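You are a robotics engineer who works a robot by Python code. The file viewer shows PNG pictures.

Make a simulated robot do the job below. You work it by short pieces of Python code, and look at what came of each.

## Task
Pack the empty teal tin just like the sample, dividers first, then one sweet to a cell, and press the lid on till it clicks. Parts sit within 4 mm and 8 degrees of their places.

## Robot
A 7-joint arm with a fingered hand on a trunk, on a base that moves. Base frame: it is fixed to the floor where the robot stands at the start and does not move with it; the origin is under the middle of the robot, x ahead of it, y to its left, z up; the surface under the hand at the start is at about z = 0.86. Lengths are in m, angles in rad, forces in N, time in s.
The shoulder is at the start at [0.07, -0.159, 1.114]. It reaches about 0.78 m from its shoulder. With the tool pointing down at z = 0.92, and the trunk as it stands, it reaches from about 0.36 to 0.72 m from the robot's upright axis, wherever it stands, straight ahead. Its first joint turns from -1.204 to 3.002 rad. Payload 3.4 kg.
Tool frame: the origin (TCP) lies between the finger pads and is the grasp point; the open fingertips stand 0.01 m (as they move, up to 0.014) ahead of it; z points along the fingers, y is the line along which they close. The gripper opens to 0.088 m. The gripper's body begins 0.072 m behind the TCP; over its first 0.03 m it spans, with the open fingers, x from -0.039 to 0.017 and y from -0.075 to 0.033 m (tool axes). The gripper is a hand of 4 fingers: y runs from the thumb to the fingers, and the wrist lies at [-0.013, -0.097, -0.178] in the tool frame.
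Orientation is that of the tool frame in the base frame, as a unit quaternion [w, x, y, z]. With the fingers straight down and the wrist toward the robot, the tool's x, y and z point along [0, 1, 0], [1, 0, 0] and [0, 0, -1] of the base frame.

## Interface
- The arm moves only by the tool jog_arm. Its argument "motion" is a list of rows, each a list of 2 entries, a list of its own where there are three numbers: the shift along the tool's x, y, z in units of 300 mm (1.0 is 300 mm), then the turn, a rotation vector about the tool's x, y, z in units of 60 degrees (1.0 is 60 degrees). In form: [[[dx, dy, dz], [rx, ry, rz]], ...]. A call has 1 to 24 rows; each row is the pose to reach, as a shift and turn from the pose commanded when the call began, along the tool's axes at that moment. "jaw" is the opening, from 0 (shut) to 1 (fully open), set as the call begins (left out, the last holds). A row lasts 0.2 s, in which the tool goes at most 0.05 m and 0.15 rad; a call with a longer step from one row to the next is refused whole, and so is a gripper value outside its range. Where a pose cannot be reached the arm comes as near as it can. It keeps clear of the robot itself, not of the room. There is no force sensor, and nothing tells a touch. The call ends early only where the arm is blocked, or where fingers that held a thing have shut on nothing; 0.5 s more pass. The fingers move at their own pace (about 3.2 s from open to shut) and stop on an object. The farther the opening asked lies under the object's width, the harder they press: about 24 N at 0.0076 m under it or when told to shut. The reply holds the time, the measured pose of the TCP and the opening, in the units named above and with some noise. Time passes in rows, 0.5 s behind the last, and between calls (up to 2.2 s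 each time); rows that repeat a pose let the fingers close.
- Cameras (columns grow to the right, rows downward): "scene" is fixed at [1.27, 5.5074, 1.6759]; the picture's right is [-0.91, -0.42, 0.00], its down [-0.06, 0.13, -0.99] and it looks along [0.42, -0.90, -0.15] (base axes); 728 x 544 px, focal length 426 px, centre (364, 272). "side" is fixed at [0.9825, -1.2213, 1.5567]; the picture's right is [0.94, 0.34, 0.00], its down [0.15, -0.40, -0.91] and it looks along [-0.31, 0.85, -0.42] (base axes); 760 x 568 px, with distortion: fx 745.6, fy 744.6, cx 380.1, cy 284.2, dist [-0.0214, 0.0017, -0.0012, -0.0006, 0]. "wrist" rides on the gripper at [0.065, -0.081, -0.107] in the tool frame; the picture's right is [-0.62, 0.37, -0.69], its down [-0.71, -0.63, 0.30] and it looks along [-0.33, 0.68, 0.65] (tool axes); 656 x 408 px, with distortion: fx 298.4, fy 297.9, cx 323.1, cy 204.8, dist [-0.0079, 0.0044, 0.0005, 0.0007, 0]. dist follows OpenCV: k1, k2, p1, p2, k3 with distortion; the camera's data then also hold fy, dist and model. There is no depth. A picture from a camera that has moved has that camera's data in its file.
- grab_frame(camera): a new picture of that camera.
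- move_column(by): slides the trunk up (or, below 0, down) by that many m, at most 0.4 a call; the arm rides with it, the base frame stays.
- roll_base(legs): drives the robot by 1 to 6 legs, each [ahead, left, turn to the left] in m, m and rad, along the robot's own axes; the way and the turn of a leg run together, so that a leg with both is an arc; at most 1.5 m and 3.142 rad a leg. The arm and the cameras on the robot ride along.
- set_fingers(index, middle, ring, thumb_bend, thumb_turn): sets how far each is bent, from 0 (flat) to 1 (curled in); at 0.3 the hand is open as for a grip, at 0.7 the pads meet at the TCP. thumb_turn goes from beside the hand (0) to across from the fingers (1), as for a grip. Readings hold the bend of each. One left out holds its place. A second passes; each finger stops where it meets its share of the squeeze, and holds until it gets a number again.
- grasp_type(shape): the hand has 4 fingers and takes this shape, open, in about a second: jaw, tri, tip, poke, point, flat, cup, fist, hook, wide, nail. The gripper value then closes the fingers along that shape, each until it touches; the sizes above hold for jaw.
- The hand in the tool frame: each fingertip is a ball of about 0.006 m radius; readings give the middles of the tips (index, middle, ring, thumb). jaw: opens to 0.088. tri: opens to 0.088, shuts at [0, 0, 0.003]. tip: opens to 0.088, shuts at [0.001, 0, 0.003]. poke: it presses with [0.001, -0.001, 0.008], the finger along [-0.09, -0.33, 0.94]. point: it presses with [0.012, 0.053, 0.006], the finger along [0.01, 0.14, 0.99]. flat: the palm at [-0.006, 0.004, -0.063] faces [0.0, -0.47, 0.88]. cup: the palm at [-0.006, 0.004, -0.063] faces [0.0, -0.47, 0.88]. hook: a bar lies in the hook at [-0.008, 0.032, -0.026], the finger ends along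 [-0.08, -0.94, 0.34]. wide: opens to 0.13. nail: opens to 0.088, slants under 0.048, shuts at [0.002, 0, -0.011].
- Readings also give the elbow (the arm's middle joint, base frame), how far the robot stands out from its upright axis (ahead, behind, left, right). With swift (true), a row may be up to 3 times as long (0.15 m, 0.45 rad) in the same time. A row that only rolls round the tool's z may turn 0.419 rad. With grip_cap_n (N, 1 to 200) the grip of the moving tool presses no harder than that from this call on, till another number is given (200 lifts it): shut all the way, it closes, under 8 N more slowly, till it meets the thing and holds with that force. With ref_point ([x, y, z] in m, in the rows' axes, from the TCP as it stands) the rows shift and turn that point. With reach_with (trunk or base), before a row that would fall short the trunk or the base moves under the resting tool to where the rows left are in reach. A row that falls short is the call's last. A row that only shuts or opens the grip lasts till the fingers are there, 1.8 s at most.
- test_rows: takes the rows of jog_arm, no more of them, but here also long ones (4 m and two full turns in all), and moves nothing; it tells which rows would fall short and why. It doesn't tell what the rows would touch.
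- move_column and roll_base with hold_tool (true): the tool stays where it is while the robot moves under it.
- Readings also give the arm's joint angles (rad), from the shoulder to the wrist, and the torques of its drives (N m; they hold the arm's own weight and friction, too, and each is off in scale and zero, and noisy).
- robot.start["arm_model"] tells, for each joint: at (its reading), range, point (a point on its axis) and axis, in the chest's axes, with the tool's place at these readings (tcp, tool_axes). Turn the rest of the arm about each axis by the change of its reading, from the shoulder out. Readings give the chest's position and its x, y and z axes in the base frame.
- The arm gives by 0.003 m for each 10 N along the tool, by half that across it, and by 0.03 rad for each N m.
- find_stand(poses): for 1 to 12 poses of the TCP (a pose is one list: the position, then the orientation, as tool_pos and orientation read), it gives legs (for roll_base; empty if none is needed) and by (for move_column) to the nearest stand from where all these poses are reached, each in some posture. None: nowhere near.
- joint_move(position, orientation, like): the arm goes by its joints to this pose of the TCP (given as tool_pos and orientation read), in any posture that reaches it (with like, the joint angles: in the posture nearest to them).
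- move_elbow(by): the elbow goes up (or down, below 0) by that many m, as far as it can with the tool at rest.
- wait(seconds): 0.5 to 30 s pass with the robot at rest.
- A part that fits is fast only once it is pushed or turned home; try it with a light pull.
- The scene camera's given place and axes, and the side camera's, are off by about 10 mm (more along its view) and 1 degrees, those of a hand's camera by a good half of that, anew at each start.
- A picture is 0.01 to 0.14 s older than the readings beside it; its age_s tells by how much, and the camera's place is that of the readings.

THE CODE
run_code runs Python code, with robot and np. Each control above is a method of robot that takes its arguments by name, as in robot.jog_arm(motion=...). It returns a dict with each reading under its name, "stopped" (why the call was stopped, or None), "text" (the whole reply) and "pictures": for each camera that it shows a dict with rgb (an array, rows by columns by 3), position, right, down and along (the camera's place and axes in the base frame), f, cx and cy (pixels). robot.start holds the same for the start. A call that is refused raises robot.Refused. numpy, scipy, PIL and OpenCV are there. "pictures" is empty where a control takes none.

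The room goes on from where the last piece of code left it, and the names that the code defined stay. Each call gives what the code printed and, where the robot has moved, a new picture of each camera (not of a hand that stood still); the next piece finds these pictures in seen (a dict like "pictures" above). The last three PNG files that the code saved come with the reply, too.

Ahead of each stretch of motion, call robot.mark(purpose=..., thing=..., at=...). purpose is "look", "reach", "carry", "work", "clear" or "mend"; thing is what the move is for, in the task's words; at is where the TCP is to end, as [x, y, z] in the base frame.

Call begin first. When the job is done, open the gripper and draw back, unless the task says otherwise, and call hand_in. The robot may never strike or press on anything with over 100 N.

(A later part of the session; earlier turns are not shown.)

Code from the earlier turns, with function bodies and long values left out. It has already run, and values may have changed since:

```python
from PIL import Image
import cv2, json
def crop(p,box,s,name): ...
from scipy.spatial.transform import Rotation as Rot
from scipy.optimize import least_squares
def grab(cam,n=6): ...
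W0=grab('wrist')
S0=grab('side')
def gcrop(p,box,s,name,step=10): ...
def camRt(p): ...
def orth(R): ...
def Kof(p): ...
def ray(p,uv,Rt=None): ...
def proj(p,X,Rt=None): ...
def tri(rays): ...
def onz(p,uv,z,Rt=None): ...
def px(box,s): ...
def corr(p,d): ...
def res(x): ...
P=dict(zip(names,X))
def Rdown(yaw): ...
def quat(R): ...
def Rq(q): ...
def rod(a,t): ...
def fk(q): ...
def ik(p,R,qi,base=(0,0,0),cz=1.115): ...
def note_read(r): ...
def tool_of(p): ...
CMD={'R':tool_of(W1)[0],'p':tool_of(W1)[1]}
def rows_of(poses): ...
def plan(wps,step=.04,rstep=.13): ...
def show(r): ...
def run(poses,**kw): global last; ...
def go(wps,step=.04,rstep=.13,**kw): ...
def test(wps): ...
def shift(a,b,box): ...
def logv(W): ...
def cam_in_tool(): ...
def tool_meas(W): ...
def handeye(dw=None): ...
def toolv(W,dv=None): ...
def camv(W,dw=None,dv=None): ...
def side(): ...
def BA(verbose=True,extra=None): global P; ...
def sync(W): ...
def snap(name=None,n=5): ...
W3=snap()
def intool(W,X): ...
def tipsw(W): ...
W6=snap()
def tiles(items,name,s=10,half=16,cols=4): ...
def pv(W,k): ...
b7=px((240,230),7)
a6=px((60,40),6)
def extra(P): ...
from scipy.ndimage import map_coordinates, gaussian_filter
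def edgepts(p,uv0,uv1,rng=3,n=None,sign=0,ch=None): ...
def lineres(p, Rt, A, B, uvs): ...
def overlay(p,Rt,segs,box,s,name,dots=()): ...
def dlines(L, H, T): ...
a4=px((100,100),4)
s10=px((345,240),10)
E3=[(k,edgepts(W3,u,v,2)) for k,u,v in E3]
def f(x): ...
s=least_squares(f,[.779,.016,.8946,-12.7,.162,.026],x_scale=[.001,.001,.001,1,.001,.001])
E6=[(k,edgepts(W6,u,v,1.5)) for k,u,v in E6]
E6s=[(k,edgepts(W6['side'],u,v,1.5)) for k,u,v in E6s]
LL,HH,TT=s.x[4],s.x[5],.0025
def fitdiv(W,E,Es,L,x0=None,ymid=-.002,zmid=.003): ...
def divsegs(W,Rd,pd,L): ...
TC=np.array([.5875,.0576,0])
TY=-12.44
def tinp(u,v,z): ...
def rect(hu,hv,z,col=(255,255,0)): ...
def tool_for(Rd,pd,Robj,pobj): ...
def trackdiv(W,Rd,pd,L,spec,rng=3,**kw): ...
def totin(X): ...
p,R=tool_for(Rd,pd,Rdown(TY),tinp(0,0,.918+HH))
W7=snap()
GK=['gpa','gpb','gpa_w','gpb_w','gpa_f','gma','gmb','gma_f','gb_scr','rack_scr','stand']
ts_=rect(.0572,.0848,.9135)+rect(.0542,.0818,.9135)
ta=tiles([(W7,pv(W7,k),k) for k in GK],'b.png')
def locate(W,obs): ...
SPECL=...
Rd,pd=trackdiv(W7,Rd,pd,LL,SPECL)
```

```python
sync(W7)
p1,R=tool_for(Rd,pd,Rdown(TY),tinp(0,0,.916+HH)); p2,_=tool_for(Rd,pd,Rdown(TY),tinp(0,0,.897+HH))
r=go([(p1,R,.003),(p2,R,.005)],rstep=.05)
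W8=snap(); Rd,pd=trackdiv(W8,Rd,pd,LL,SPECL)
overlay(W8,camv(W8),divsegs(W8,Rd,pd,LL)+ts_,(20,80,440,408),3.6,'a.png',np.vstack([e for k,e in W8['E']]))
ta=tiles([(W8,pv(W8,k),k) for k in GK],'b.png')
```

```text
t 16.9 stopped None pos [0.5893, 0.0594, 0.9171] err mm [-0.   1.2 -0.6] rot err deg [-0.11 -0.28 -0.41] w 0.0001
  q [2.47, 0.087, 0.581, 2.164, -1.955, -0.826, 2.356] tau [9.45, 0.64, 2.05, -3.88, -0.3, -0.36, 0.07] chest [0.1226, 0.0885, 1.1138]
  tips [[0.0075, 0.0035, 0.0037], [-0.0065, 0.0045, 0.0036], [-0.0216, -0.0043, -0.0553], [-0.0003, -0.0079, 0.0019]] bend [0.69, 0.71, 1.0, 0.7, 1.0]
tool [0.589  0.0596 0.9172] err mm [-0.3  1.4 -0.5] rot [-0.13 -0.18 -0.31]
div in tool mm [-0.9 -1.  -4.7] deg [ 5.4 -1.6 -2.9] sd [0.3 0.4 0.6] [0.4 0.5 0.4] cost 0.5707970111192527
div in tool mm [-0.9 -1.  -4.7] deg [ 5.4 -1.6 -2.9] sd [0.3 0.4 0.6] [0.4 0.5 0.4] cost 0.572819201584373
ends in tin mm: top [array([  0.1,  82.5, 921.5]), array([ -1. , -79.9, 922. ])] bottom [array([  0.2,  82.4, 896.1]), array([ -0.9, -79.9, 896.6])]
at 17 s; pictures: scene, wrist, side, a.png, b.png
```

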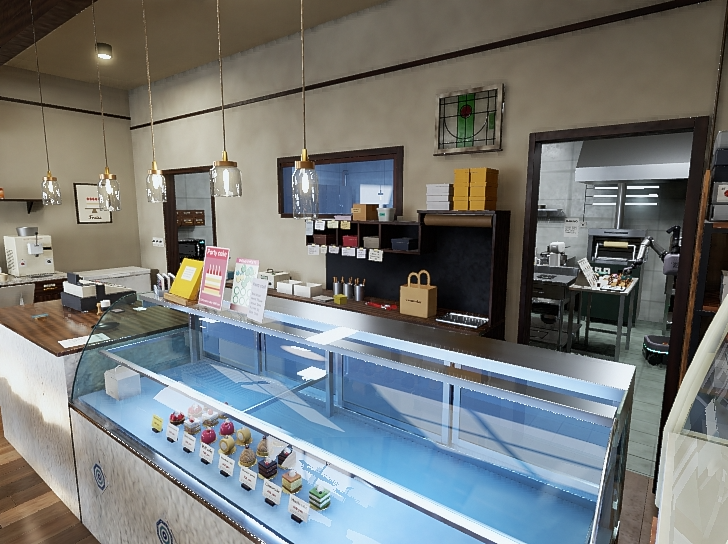

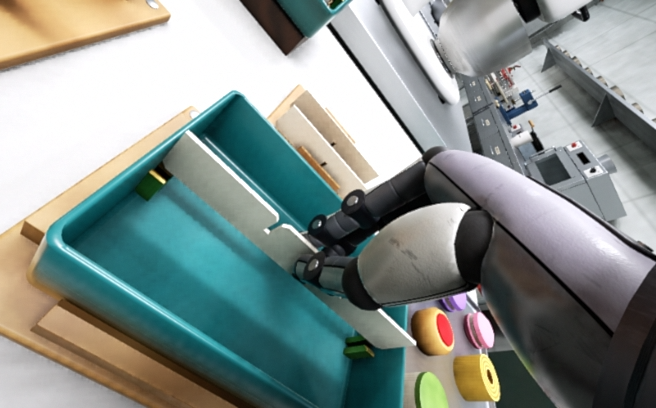

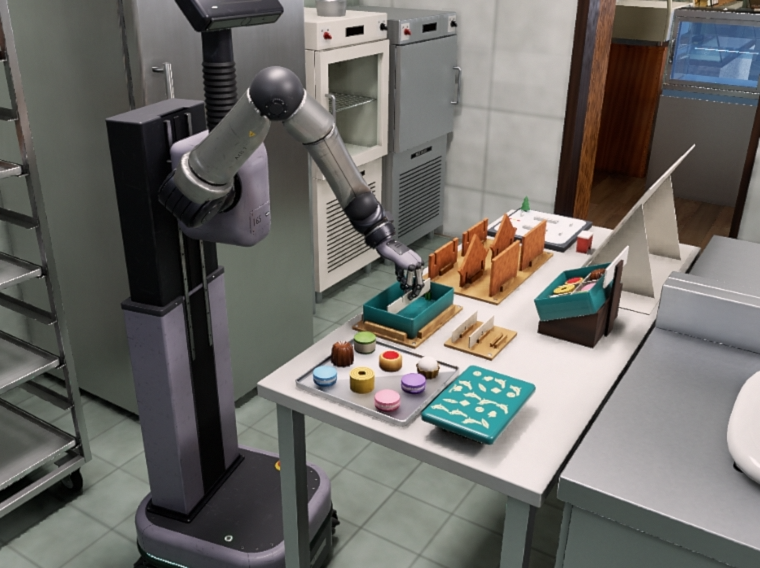

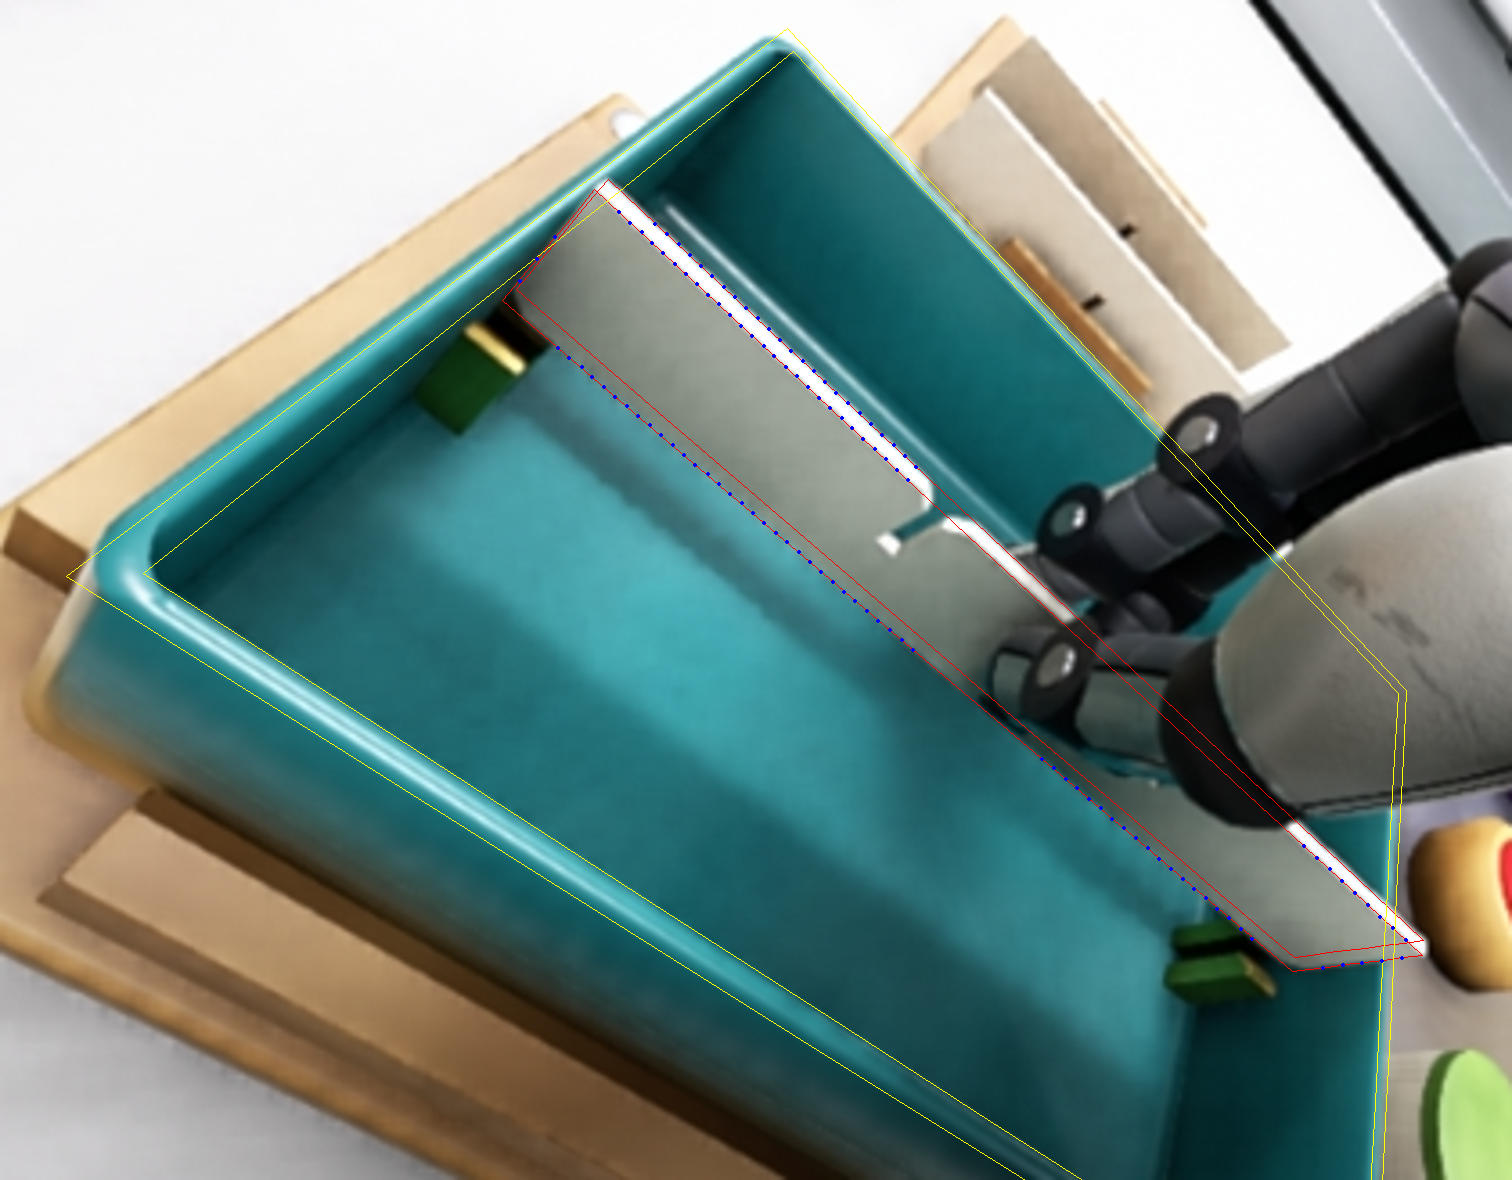

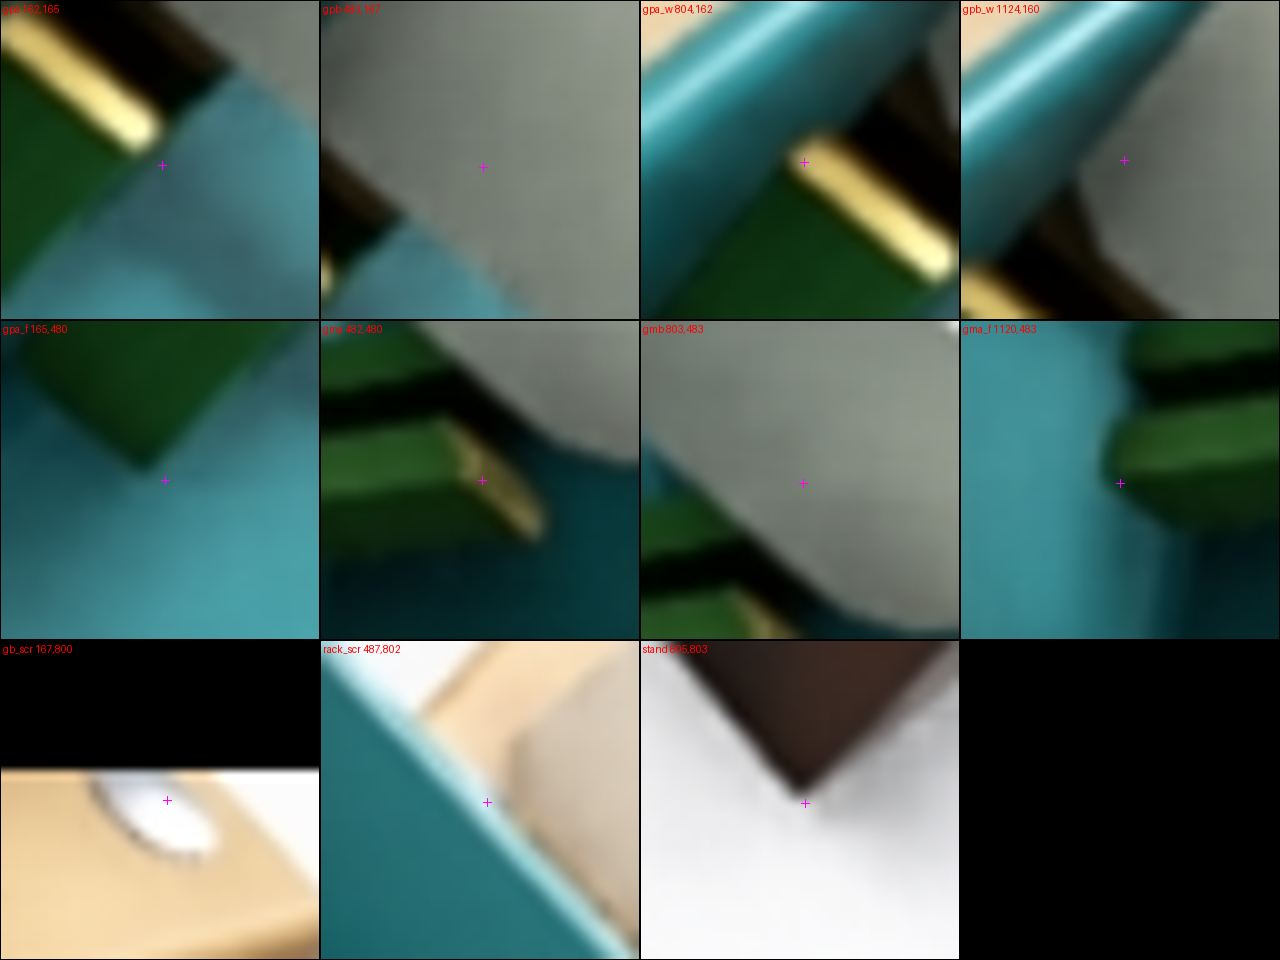

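```python
locate(W8,{'gpa':ta(138,157),'gpa_w':ta(785,158),'gpa_f':ta(144,475),'gma':ta(458,474),'gma_f':ta(1100,476),'gb_scr':ta(153,805),'stand':ta(801,802)})
Rd,pd=trackdiv(W8,Rd,pd,LL,SPECL)
sync(W8)
p1,R=tool_for(Rd,pd,Rdown(TY),tinp(0,0,.893+HH)); p2,_=tool_for(Rd,pd,Rdown(TY),tinp(0,0,.8725+HH))
r=go([(p1,R,.004),(p2,R,.004)],rstep=.05)
W9=snap(); Rd,pd=trackdiv(W9,Rd,pd,LL,[('top',.04,.29,-1),('topf',.04,.29,0),('top',.8,.97,-1),('bot',.1,.43,0),('bot',.6,.88,0),('e-',.03,.25,0)])
overlay(W9,camv(W9),divsegs(W9,Rd,pd,LL),(120,80,440,380),4.5,'a.png',np.vstack([e for k,e in W9['E']]))
ta=tiles([(W9,pv(W9,k),k) for k in GK],'b.png')
gcrop(W9['side'],(345,240,475,355),8,'c.png')
```

```text
dv [ 0.3  0.6  0.8 -0.4 -0.8  1.1] res px 0.46 tool [0.5887 0.0588 0.9183]
div in tool mm [-0.9 -1.  -4.7] deg [ 5.4 -1.6 -2.9] sd [0.3 0.4 0.6] [0.4 0.5 0.4] cost 0.572694757314873
div in tool mm [-0.9 -1.  -4.7] deg [ 5.4 -1.6 -2.9] sd [0.3 0.4 0.6] [0.4 0.5 0.4] cost 0.5726868923157645
ends in tin mm: top [array([ -0.2,  81.6, 922.6]), array([ -1.1, -80.7, 923.1])] bottom [array([ -0.1,  81.6, 897.2]), array([ -1. , -80.8, 897.7])]
t 18.9 stopped None pos [0.5891, 0.0594, 0.8931] err mm [-0.1  1.2 -0.2] rot err deg [-0.2  -0.4   0.19] w 0.0001
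  q [2.396, 0.07, 0.56, 2.157, -2.053, -0.838, 2.436] tau [8.38, 1.09, 1.39, -2.68, -0.1, -0.18, 0.01] chest [0.1222, 0.0885, 1.1139]
  tips [[0.0075, 0.0035, 0.0037], [-0.0065, 0.0045, 0.0036], [-0.0216, -0.0043, -0.0553], [-0.0003, -0.0079, 0.0019]] bend [0.69, 0.71, 1.0, 0.7, 1.0]
tool [0.5882 0.0586 0.8938] err mm [-1.   0.4  0.4] rot [-0.22 -0.26  0.14]
div in tool mm [-0.7 -1.  -5.3] deg [ 6.  -1.3 -2.9] sd [2.3 0.7 0.8] [0.5 0.9 0.7] cost 1.1632653337695646
div in tool mm [-0.8 -1.  -5.3] deg [ 6.  -1.3 -2.9] sd [2.3 0.7 0.8] [0.5 0.9 0.7] cost 1.1143659195749998
ends in tin mm: top [array([ -1.3,  81.5, 899.2]), array([ -0.9, -80.9, 898.6])] bottom [array([ -1.5,  81.6, 873.8]), array([ -1. , -80.8, 873.2])]
at 19 s; pictures: scene, wrist, side, a.png, b.png, c.png
```

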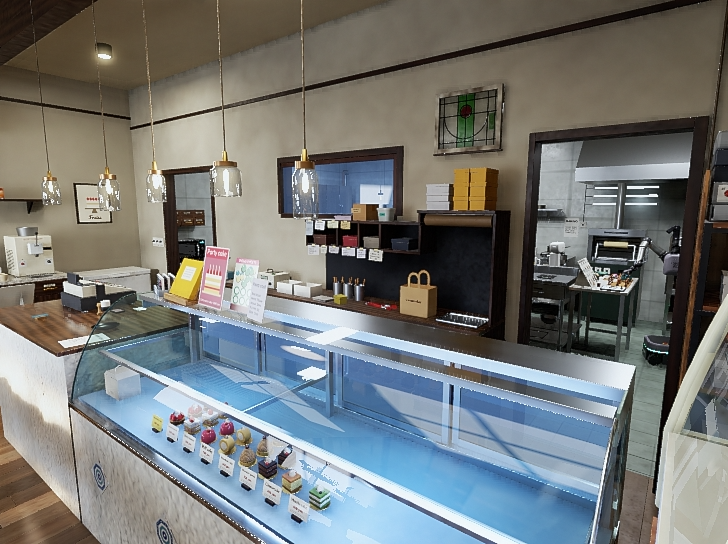

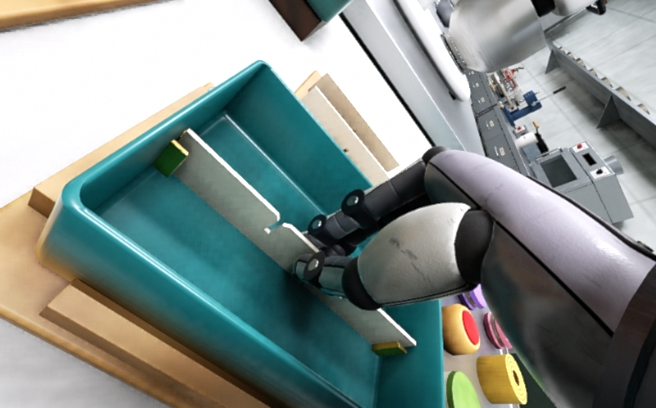

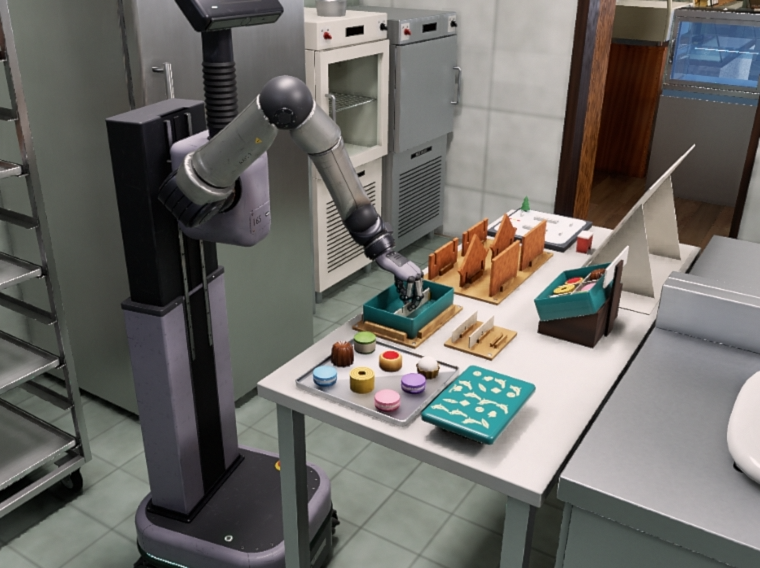

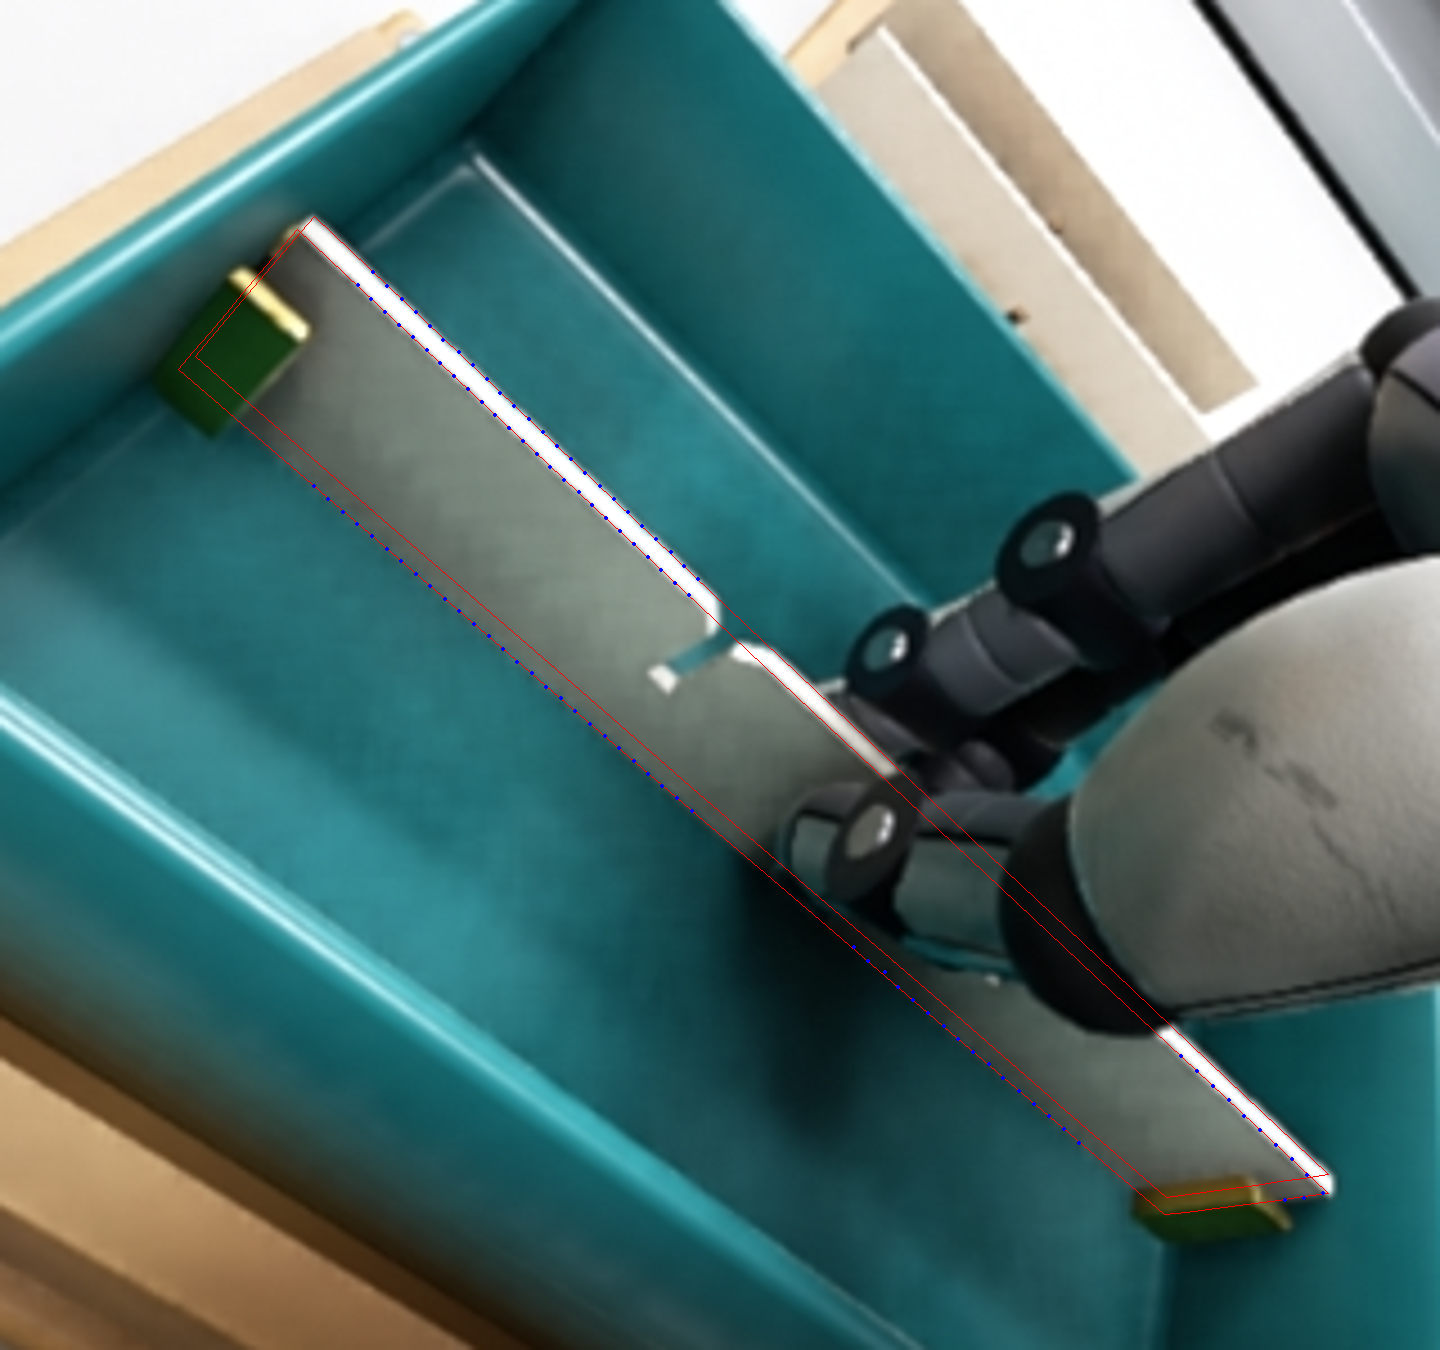

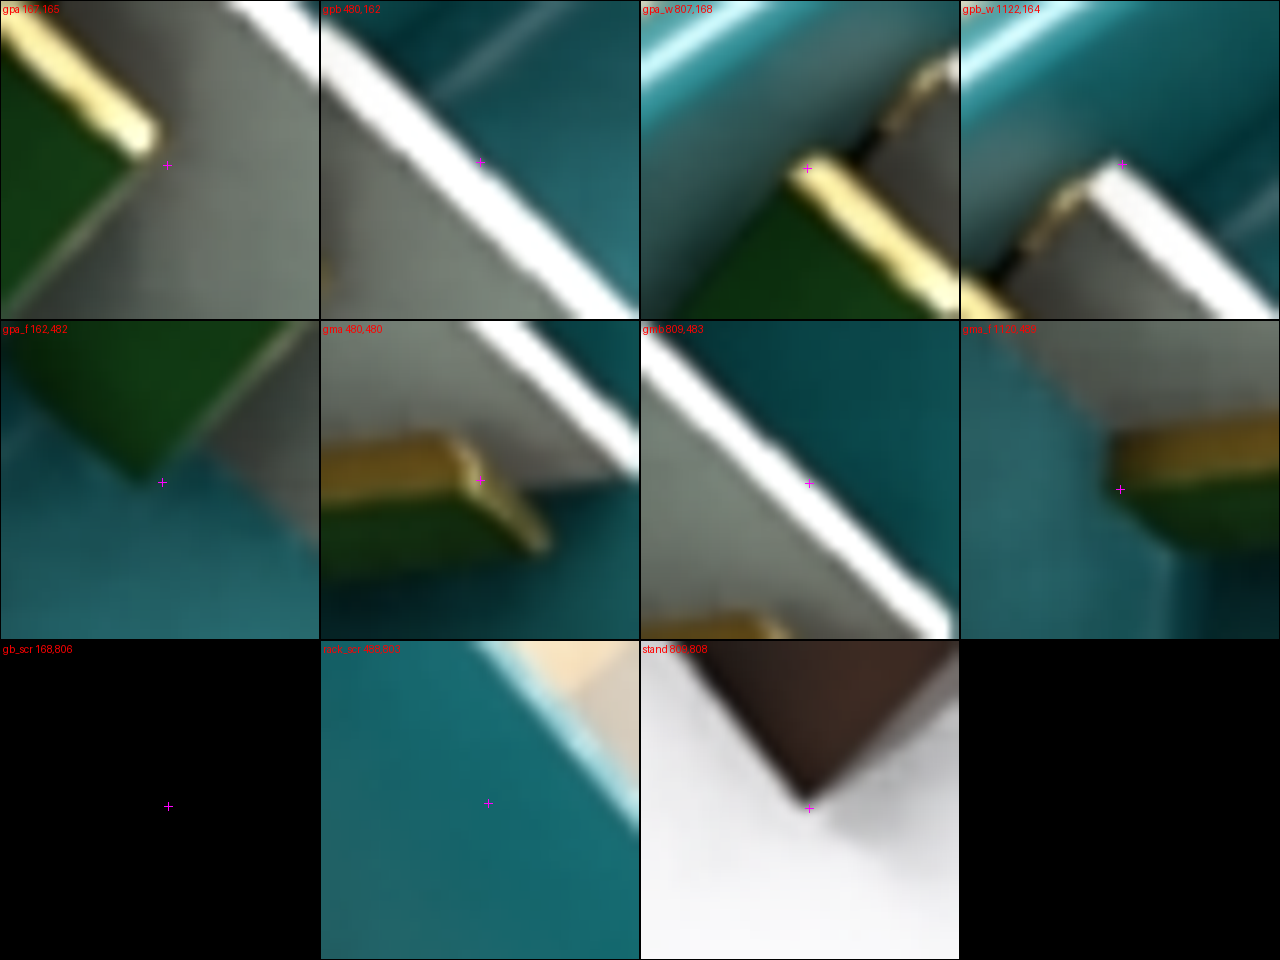

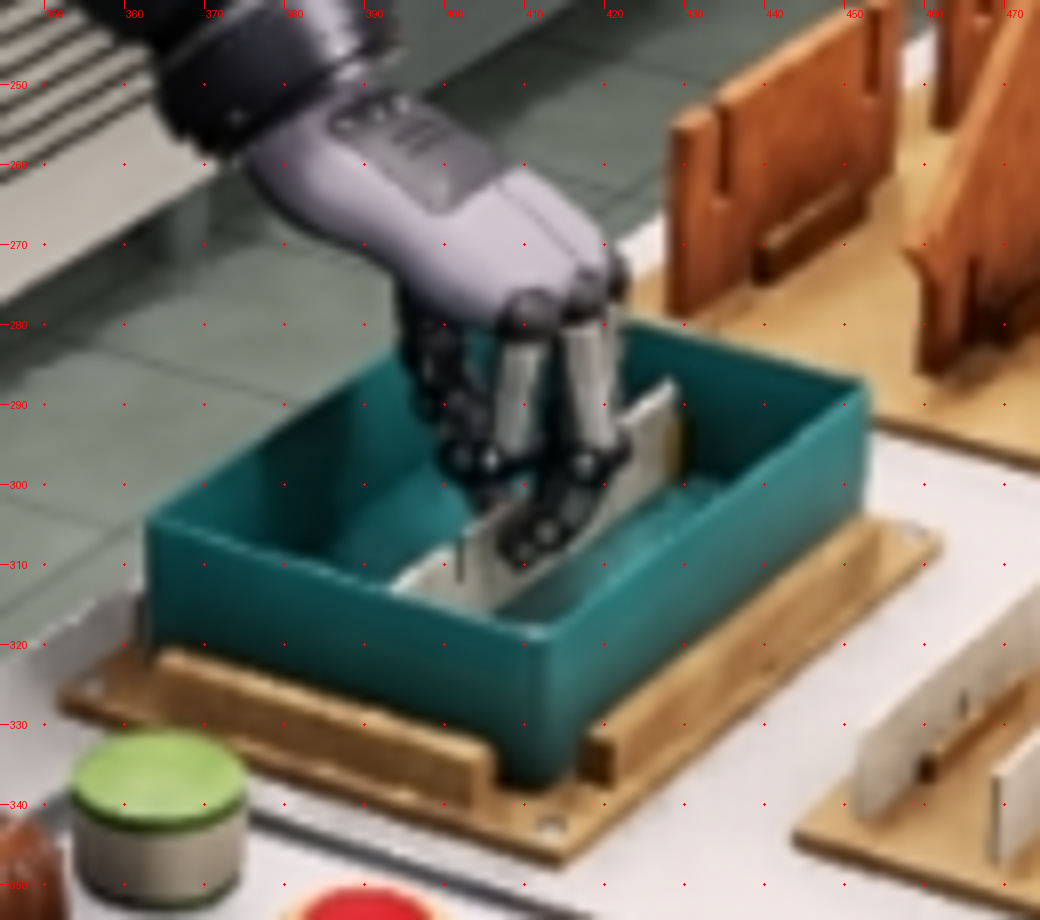

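```python
locate(W9,{'gpa':ta(141,163),'gpa_w':ta(786,175),'gpa_f':ta(138,489),'gma':ta(461,488),'gma_f':ta(1103,492),'stand':ta(806,808)})
SPECI=[('top',.04,.29,-1),('topf',.04,.29,0),('top',.8,.97,-1),('bot',.1,.43,0),('bot',.6,.88,0),('e-',.03,.25,0)]
Rd,pd=trackdiv(W9,Rd,pd,LL,SPECI)
robot.mark(purpose='work',thing='long divider',at=(CMD['p']-[0,0,.0025]).tolist())
r=go([(CMD['p']-[0,0,.0025],None,.0013)])
W10=snap(); Rd,pd=trackdiv(W10,Rd,pd,LL,SPECI)
def matchpts(Wa,Wb,keys,h=7):
    o={}
    for k in keys:
        u=np.array(Wa['obs'][k]); v=u+pv(Wb,k)-pv(Wa,k)
        A=cv2.getRectSubPix(Wa['rgb'].astype(np.float32),(2*h+1,2*h+1),tuple(map(float,u))); B=cv2.getRectSubPix(Wb['rgb'].astype(np.float32),(2*h+13,2*h+13),tuple(map(float,v)))
        m=cv2.matchTemplate(B,A,cv2.TM_CCOEFF_NORMED); m=cv2.resize(m,None,fx=10,fy=10,interpolation=cv2.INTER_CUBIC); j,i=np.unravel_index(m.argmax(),m.shape)
        if m.max()>.8: o[k]=tuple(v+(np.array([i,j])+.5)/10-.5-6)
    return o
locate(W10,matchpts(W9,W10,W9['obs'])); Rd,pd=trackdiv(W10,Rd,pd,LL,SPECI)
tiles([(W,pv(W,k)+o,k) for k,o in (('gpa',(-5,-8)),('gma',(3,0))) for W in (W9,W10)],'a.png',10,28,2);
```

```text
dv [-0.5  1.4  0.7  0.3 -0.6  0.7] res px 0.65 tool [0.5885 0.058  0.8945]
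div in tool mm [-0.8 -1.  -5.3] deg [ 6.  -1.3 -2.9] sd [2.3 0.7 0.8] [0.5 0.9 0.7] cost 1.1476357243461819
div in tool mm [-0.8 -1.  -5.3] deg [ 6.  -1.3 -2.9] sd [2.3 0.7 0.8] [0.5 0.9 0.7] cost 1.153566600765752
ends in tin mm: top [array([ -0.9,  80.9, 899.9]), array([ -0.3, -81.4, 899.4])] bottom [array([ -1.1,  81. , 874.5]), array([ -0.5, -81.3, 874. ])]
t 19.5 stopped None pos [0.5884, 0.0589, 0.8933] err mm [-0.8  0.7  2.5] rot err deg [-0.28 -0.47  0.09] w 0.0001
  q [2.393, 0.068, 0.56, 2.154, -2.056, -0.841, 2.442] tau [6.94, -0.17, 1.27, -2.28, 0.12, 0.16, 0.0] chest [0.1205, 0.0889, 1.1143]
  tips [[0.0075, 0.0035, 0.0037], [-0.0065, 0.0045, 0.0036], [-0.0216, -0.0043, -0.0553], [-0.0003, -0.0079, 0.0019]] bend [0.69, 0.71, 1.0, 0.7, 1.0]
tool [0.589  0.0587 0.8937] err mm [-0.2  0.5  2.9] rot [-0.14 -0.44  0.11]
code18:55: RuntimeWarning: invalid value encountered in sqrt
  sd=np.sqrt(np.diag(np.linalg.inv(s.jac.T@s.jac)))
div in tool mm [-424.6   21.5  -14.4] deg [ 6.1 -1.3 -3. ] sd [nan nan nan] [0.5 nan nan] cost 0.3088065210912859
div in tool mm [-422.2   47.8   14.2] deg [44.1  1.1 -6.1] sd [1.6189e+08 1.4624e+07 9.3565e+06] [2939488.   151910.1   48585.3] cost 5.2605646430359805
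ends in tin mm: top [array([  26.5, -341.3,  877.9]), array([  34.1, -503. ,  865.4])] bottom [array([  10.8, -340.5,  858. ]), array([  18.4, -502.2,  845.5])]
dv [-1.3  1.9  0.4 -0.4 -0.5  0.2] res px 0.6 tool [0.5886 0.0582 0.8938]
div in tool mm [ 244.5 -219.8 -288.1] deg [ -20.6 -123.4   39.7] sd [nan nan nan] [nan nan nan] cost 10.909549743670366
div in tool mm [ 274.1 -248.2 -324.6] deg [ -21.2 -123.    39. ] sd [23999957.9        nan        nan] [nan  0.  0.] cost 0.00024310164524527105
ends in tin mm: top [array([-224.1,  228.9, 1151.3]), array([-307. ,  329.1, 1248.6])] bottom [array([-235. ,  208.9, 1162.6]), array([-317.8,  309.1, 1259.9])]
at 20 s; pictures: scene, wrist, side, a.png
```

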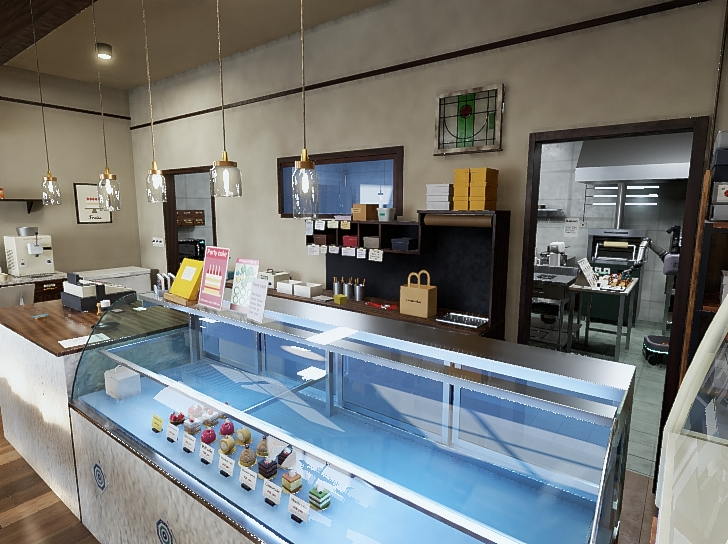

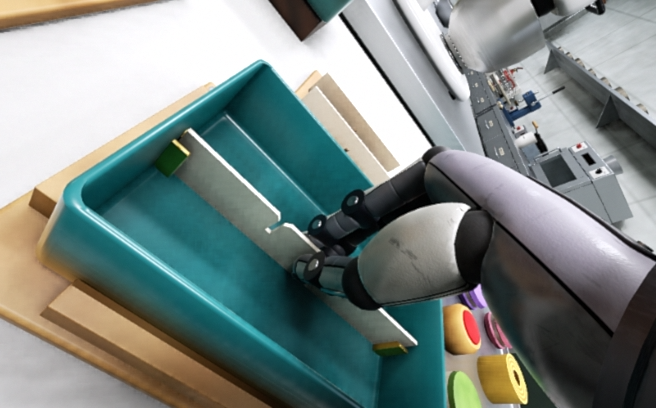

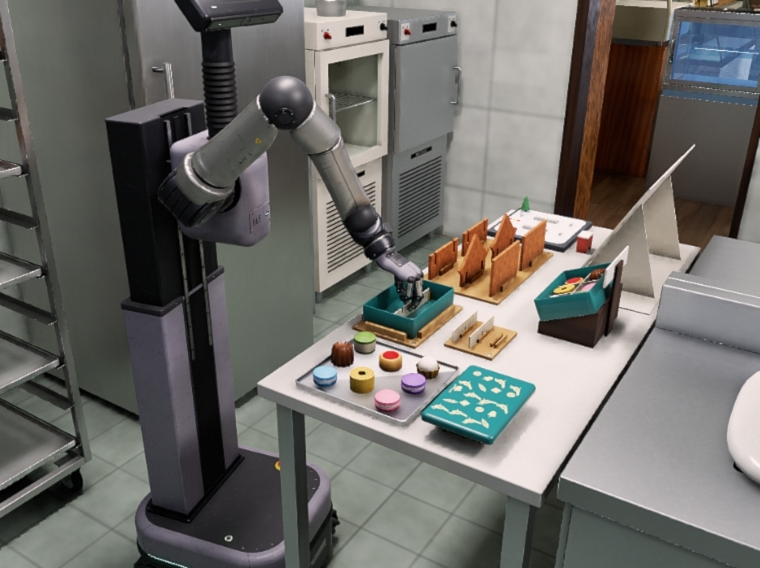

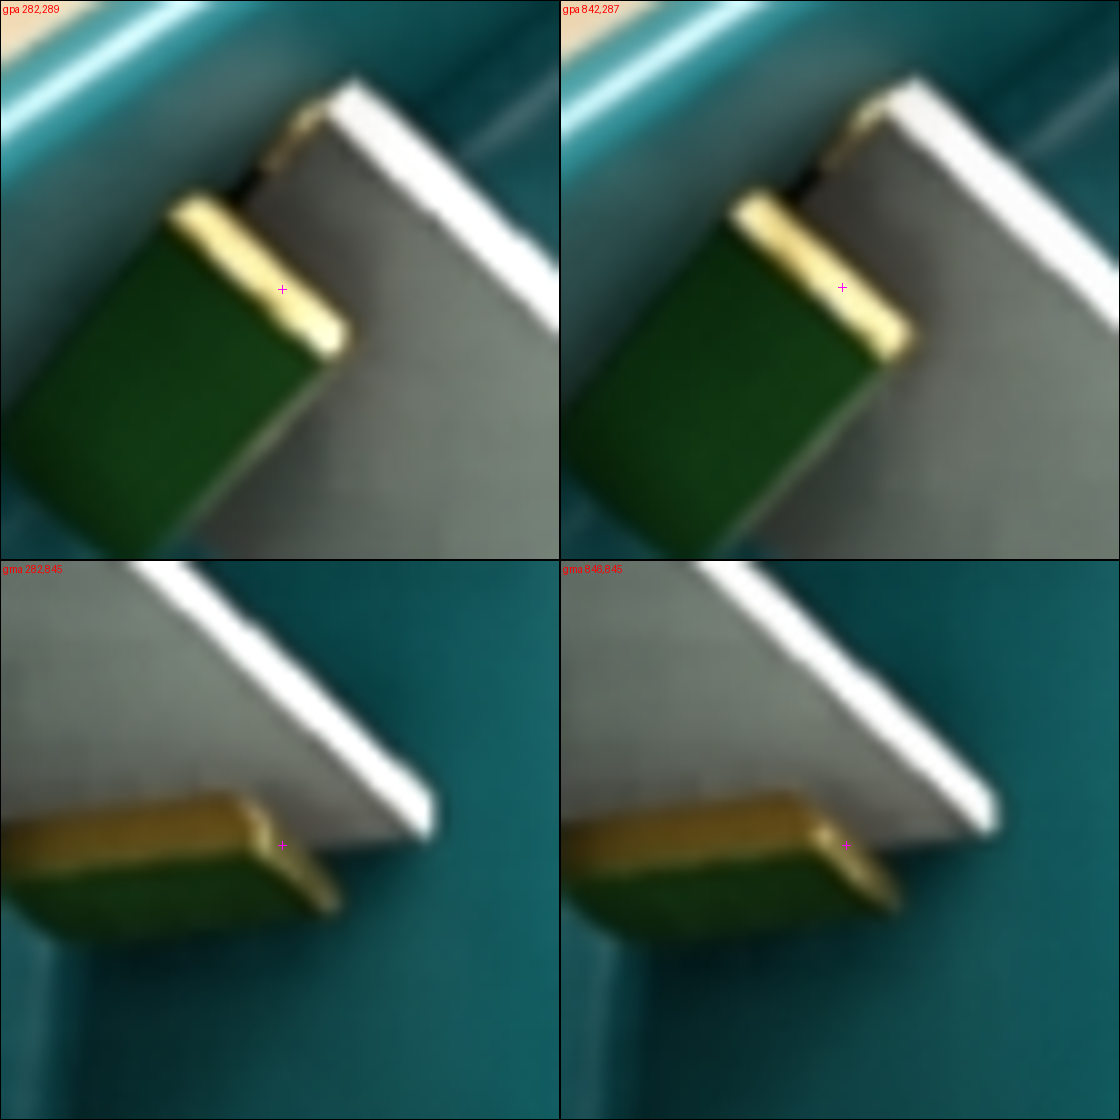

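```python
_fit_old=fitdiv
def fitdiv(W,E,Es,L,x0=None,ymid=-.002,zmid=.003):
    Rt_,pt=toolv(W); ln={k:np.array(v) for k,v in dlines(L,HH,TT).items()}; x0=np.array(x0 if x0 is not None else [0,-.002,-.006,0,0,0])
    def f(x):
        R=Rot.from_rotvec(x[3:6]).as_matrix(); p=x[:3]
        r=[lineres(W,handeye(),R@ln[k][0]+p,R@ln[k][1]+p,e)/np.sqrt(len(e))/.25 for k,e in E]
        r+=[lineres(S0,side(),Rt_@(R@ln[k][0]+p)+pt,Rt_@(R@ln[k][1]+p)+pt,e)/np.sqrt(len(e))/.3 for k,e in Es]
        r+=[[((np.array([0,ymid,zmid])-p)@R[:,1])/.0007],(x-x0)/np.array([.004]*3+[.15]*3)]
        return np.concatenate(r)
    s=least_squares(f,x0,x_scale=.001)
    sd=np.sqrt(np.diag(np.linalg.inv(s.jac.T@s.jac)))
    print('div in tool mm',np.round(s.x[:3]*1000,1),'deg',np.round(np.degrees(s.x[3:]),1),'sd',np.round(sd[:3]*1000,1),np.round(np.degrees(sd[3:]),1),'cost',round(s.cost,2))
    return Rot.from_rotvec(s.x[3:6]).as_matrix(),s.x[:3]
Rd,pd=Rot.from_rotvec(np.radians([6,-1.3,-2.9])).as_matrix(),np.array([-.0008,-.001,-.0053])
Rd,pd=trackdiv(W10,Rd,pd,LL,SPECI)
press_p=CMD['p'].copy()
robot.mark(purpose='work',thing='long divider',at=(CMD['p']+[0,0,.005]).tolist())
r=go([(CMD['p']+[0,0,.0052],None,.003)])
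W11=snap(); locate(W11,matchpts(W9,W11,W9['obs'])); Rd,pd=trackdiv(W11,Rd,pd,LL,SPECI)
tiles([(W,pv(W,k)+o,k) for k,o in (('gpa',(-5,-8)),('gma',(3,0))) for W in (W10,W11)],'a.png',10,28,2);
```

```text
div in tool mm [ 1.1 -0.5 -5.3] deg [ 6.6 -2.  -2.4] sd [1.9 0.7 0.7] [0.5 0.8 0.7] cost 15.89
div in tool mm [ 1.1 -1.  -5.9] deg [ 6.1 -1.3 -3. ] sd [4.  0.7 0.8] [0.5 0.9 0.7] cost 0.41
ends in tin mm: top [array([ -0.9,  83. , 899.9]), array([ -0.3, -79.4, 899.3])] bottom [array([ -1.1,  83.1, 874.5]), array([ -0.4, -79.3, 873.9])]
t 20.3 stopped None pos [0.5901, 0.0596, 0.894] err mm [ 0.9  1.4 -2. ] rot err deg [-0.15 -0.08  0.12] w 0.0001
  q [2.4, 0.07, 0.56, 2.155, -2.047, -0.836, 2.429] tau [10.48, 1.6, 1.6, -3.3, -0.14, -0.24, -0.05] chest [0.1228, 0.0876, 1.1141]
  tips [[0.0075, 0.0029, 0.0026], [-0.0065, 0.0045, 0.0036], [-0.0216, -0.0043, -0.0553], [-0.0003, -0.0079, 0.0019]] bend [0.7, 0.71, 1.0, 0.7, 1.0]
tool [0.59   0.0587 0.8947] err mm [ 0.8  0.5 -1.4] rot [-0.17 -0.11  0.13]
dv [-0.9  0.7  0.9 -1.1 -0.9  0.4] res px 0.34 tool [0.5889 0.0578 0.895 ]
div in tool mm [ 1.1 -1.4 -5.5] deg [ 5.1 -0.9 -2.8] sd [4.  0.7 0.8] [0.5 0.9 0.7] cost 0.43
div in tool mm [ 1.1 -1.4 -5.5] deg [ 5.1 -0.8 -2.8] sd [4.  0.7 0.8] [0.5 0.9 0.7] cost 0.38
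ends in tin mm: top [array([ -0.8,  82.7, 901.3]), array([ -0.4, -79.6, 899.6])] bottom [array([ -0.6,  83. , 875.9]), array([ -0.2, -79.4, 874.2])]
at 20 s; pictures: scene, wrist, side, a.png
```

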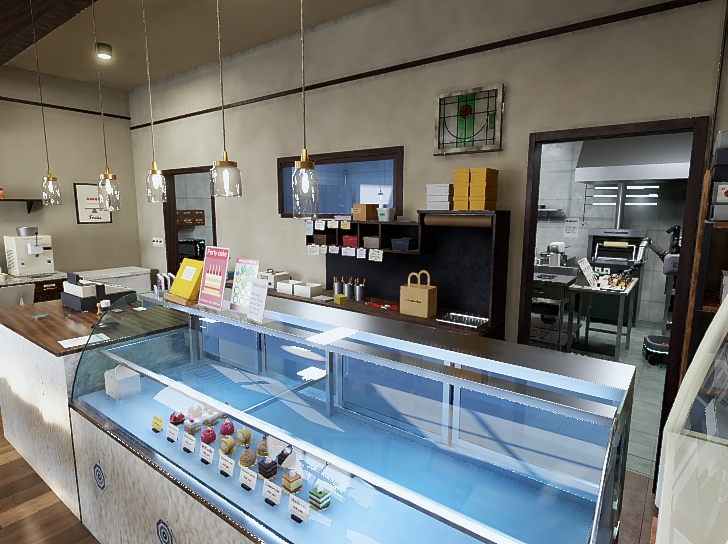

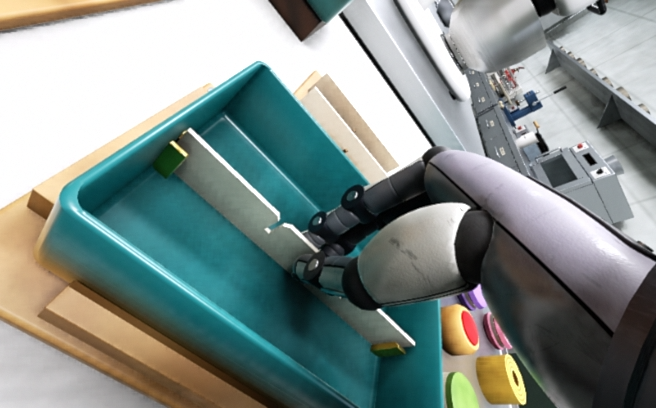

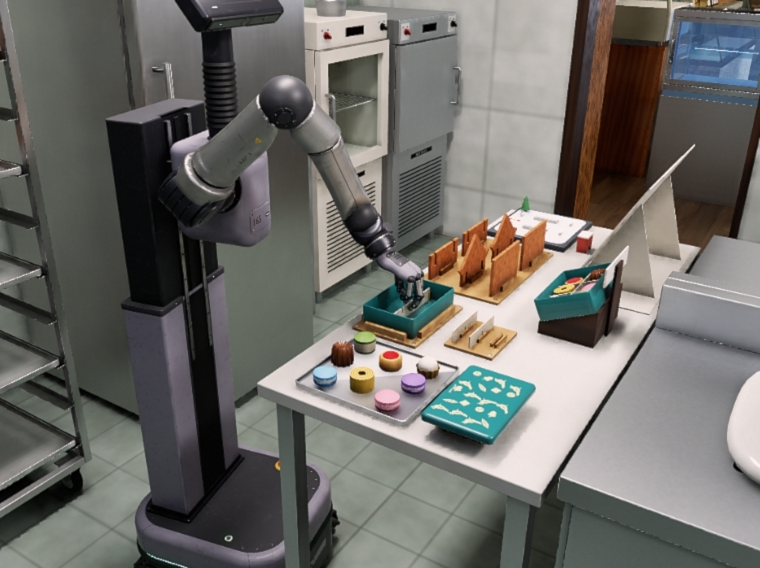

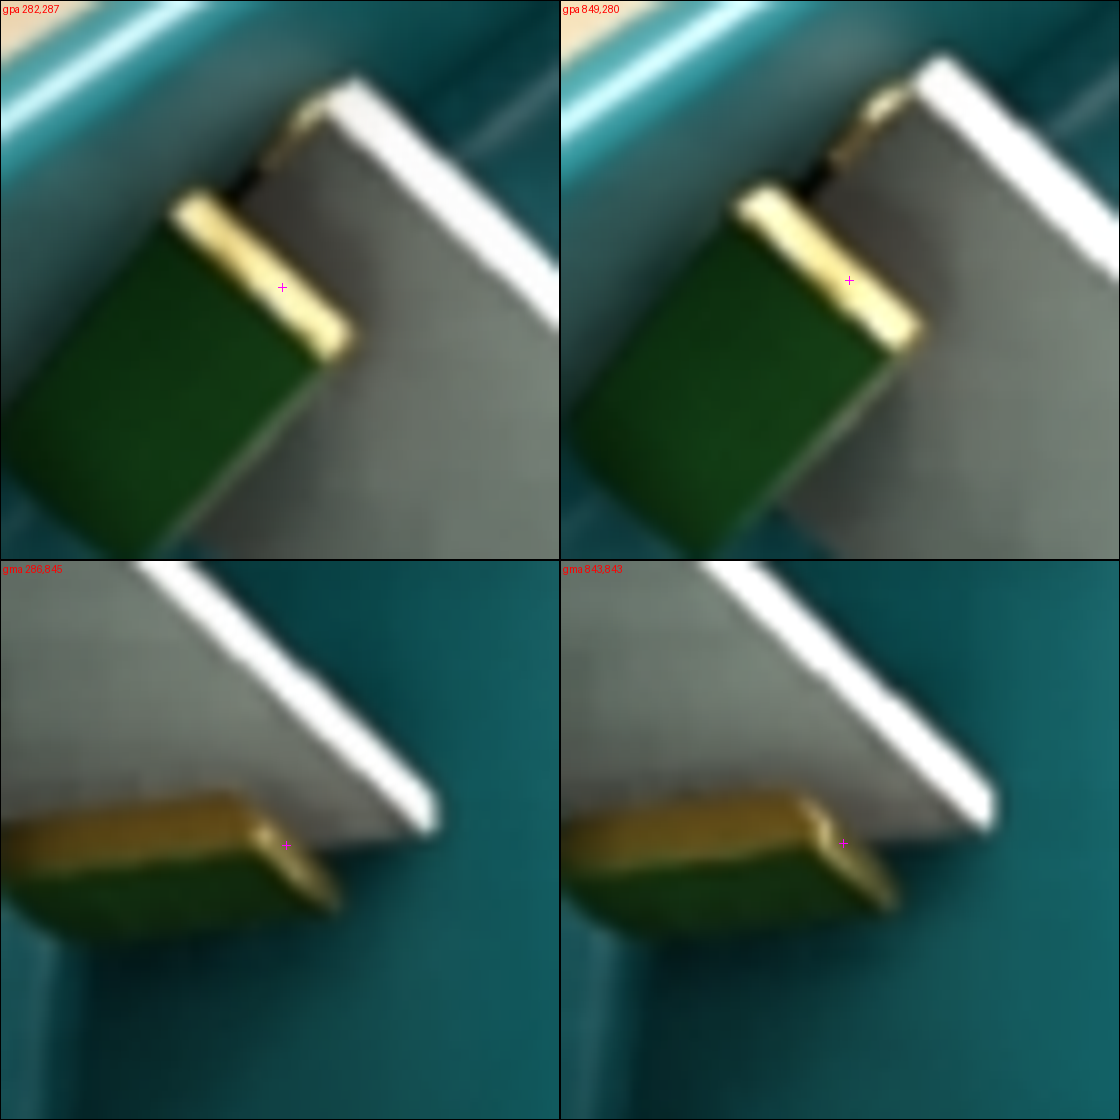

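```python
def sidept_tool(W,uv,x):
    o,v=ray(S0,uv,side()); R,p=toolv(W); o=(o-p)@R; v=v@R; return o+v*(x-o[0])/v[0]
for n,uv,x in [('MCP',(517,291),-.012),('PIP',(519,315.3),-.016),('DIP',(512.4,324.6),-.014),('thIP',(488.3,311.3),-.007),('thMCP',(488,294),-.005),('ringPIP',(505,315),-.033)]: print(n,sidept_tool(W3,uv,x))
robot.mark(purpose='work',thing='long divider',at=(press_p-[0,0,.001]).tolist())
r=go([(press_p-[0,0,.001],None,.0035)])
def tinv(u,v):
    return tinp(u,v,0)-tinp(0,0,0)
c2=(P['s2p']+P['s2m'])/2; d=P['s2p']-P['s2m']; y2=-np.degrees(np.arctan2(d[0],d[1])); LS=np.linalg.norm(d); print(c2,y2,LS)
g=c2+d/LS*.021-[0,0,.0055]
robot.mark(purpose='clear',thing='long divider',at=(press_p+[0,0,.05]).tolist())
r=go([(press_p+[0,0,.001],None),(press_p+[0,0,.002],None),(press_p+[0,0,.003],None)],jaw=.2)
W12=snap()
```

```text
MCP [-0.012   0.0305 -0.0747]
PIP [-0.016   0.0405 -0.0303]
DIP [-0.014   0.029  -0.0071]
thIP [-0.007  -0.0235 -0.0165]
thMCP [-0.005  -0.0279 -0.0503]
ringPIP [-0.033   0.0204 -0.0323]
t 21.1 stopped None pos [0.5887, 0.058, 0.8918] err mm [-0.5 -0.2  2. ] rot err deg [-0.19 -0.4   0.03] w 0.0001
  q [2.391, 0.068, 0.56, 2.154, -2.058, -0.841, 2.442] tau [6.98, 0.1, 1.47, -2.37, 0.1, 0.22, -0.01] chest [0.1207, 0.0889, 1.1145]
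  tips [[0.0075, 0.0029, 0.0026], [-0.0065, 0.0045, 0.0036], [-0.0216, -0.0043, -0.0553], [-0.0003, -0.0079, 0.0019]] bend [0.71, 0.71, 1.0, 0.7, 1.0]
[0.7436 0.0233 0.8946] -12.602612365977317 0.10706396901440064
t 22.2 stopped None pos [0.5876, 0.0591, 0.891] err mm [-1.6  0.9 -2.8] rot err deg [-0.17 -0.24  0.03] w 0.0169
  q [2.391, 0.066, 0.56, 2.154, -2.056, -0.84, 2.44] tau [10.53, 1.13, 1.99, -3.62, -0.2, -0.31, 0.0] chest [0.1206, 0.0881, 1.1128]
  tips [[0.0075, 0.0138, 0.0024], [-0.0068, 0.0137, 0.0021], [-0.022, -0.0057, -0.0488], [-0.0005, -0.0152, 0.0021]] bend [0.62, 0.62, 0.97, 0.62, 1.0]
tool [0.588  0.0598 0.8918] err mm [-1.2  1.6 -2. ] rot [-0.14 -0.19  0.11]
at 22 s; pictures: scene, wrist, side
```

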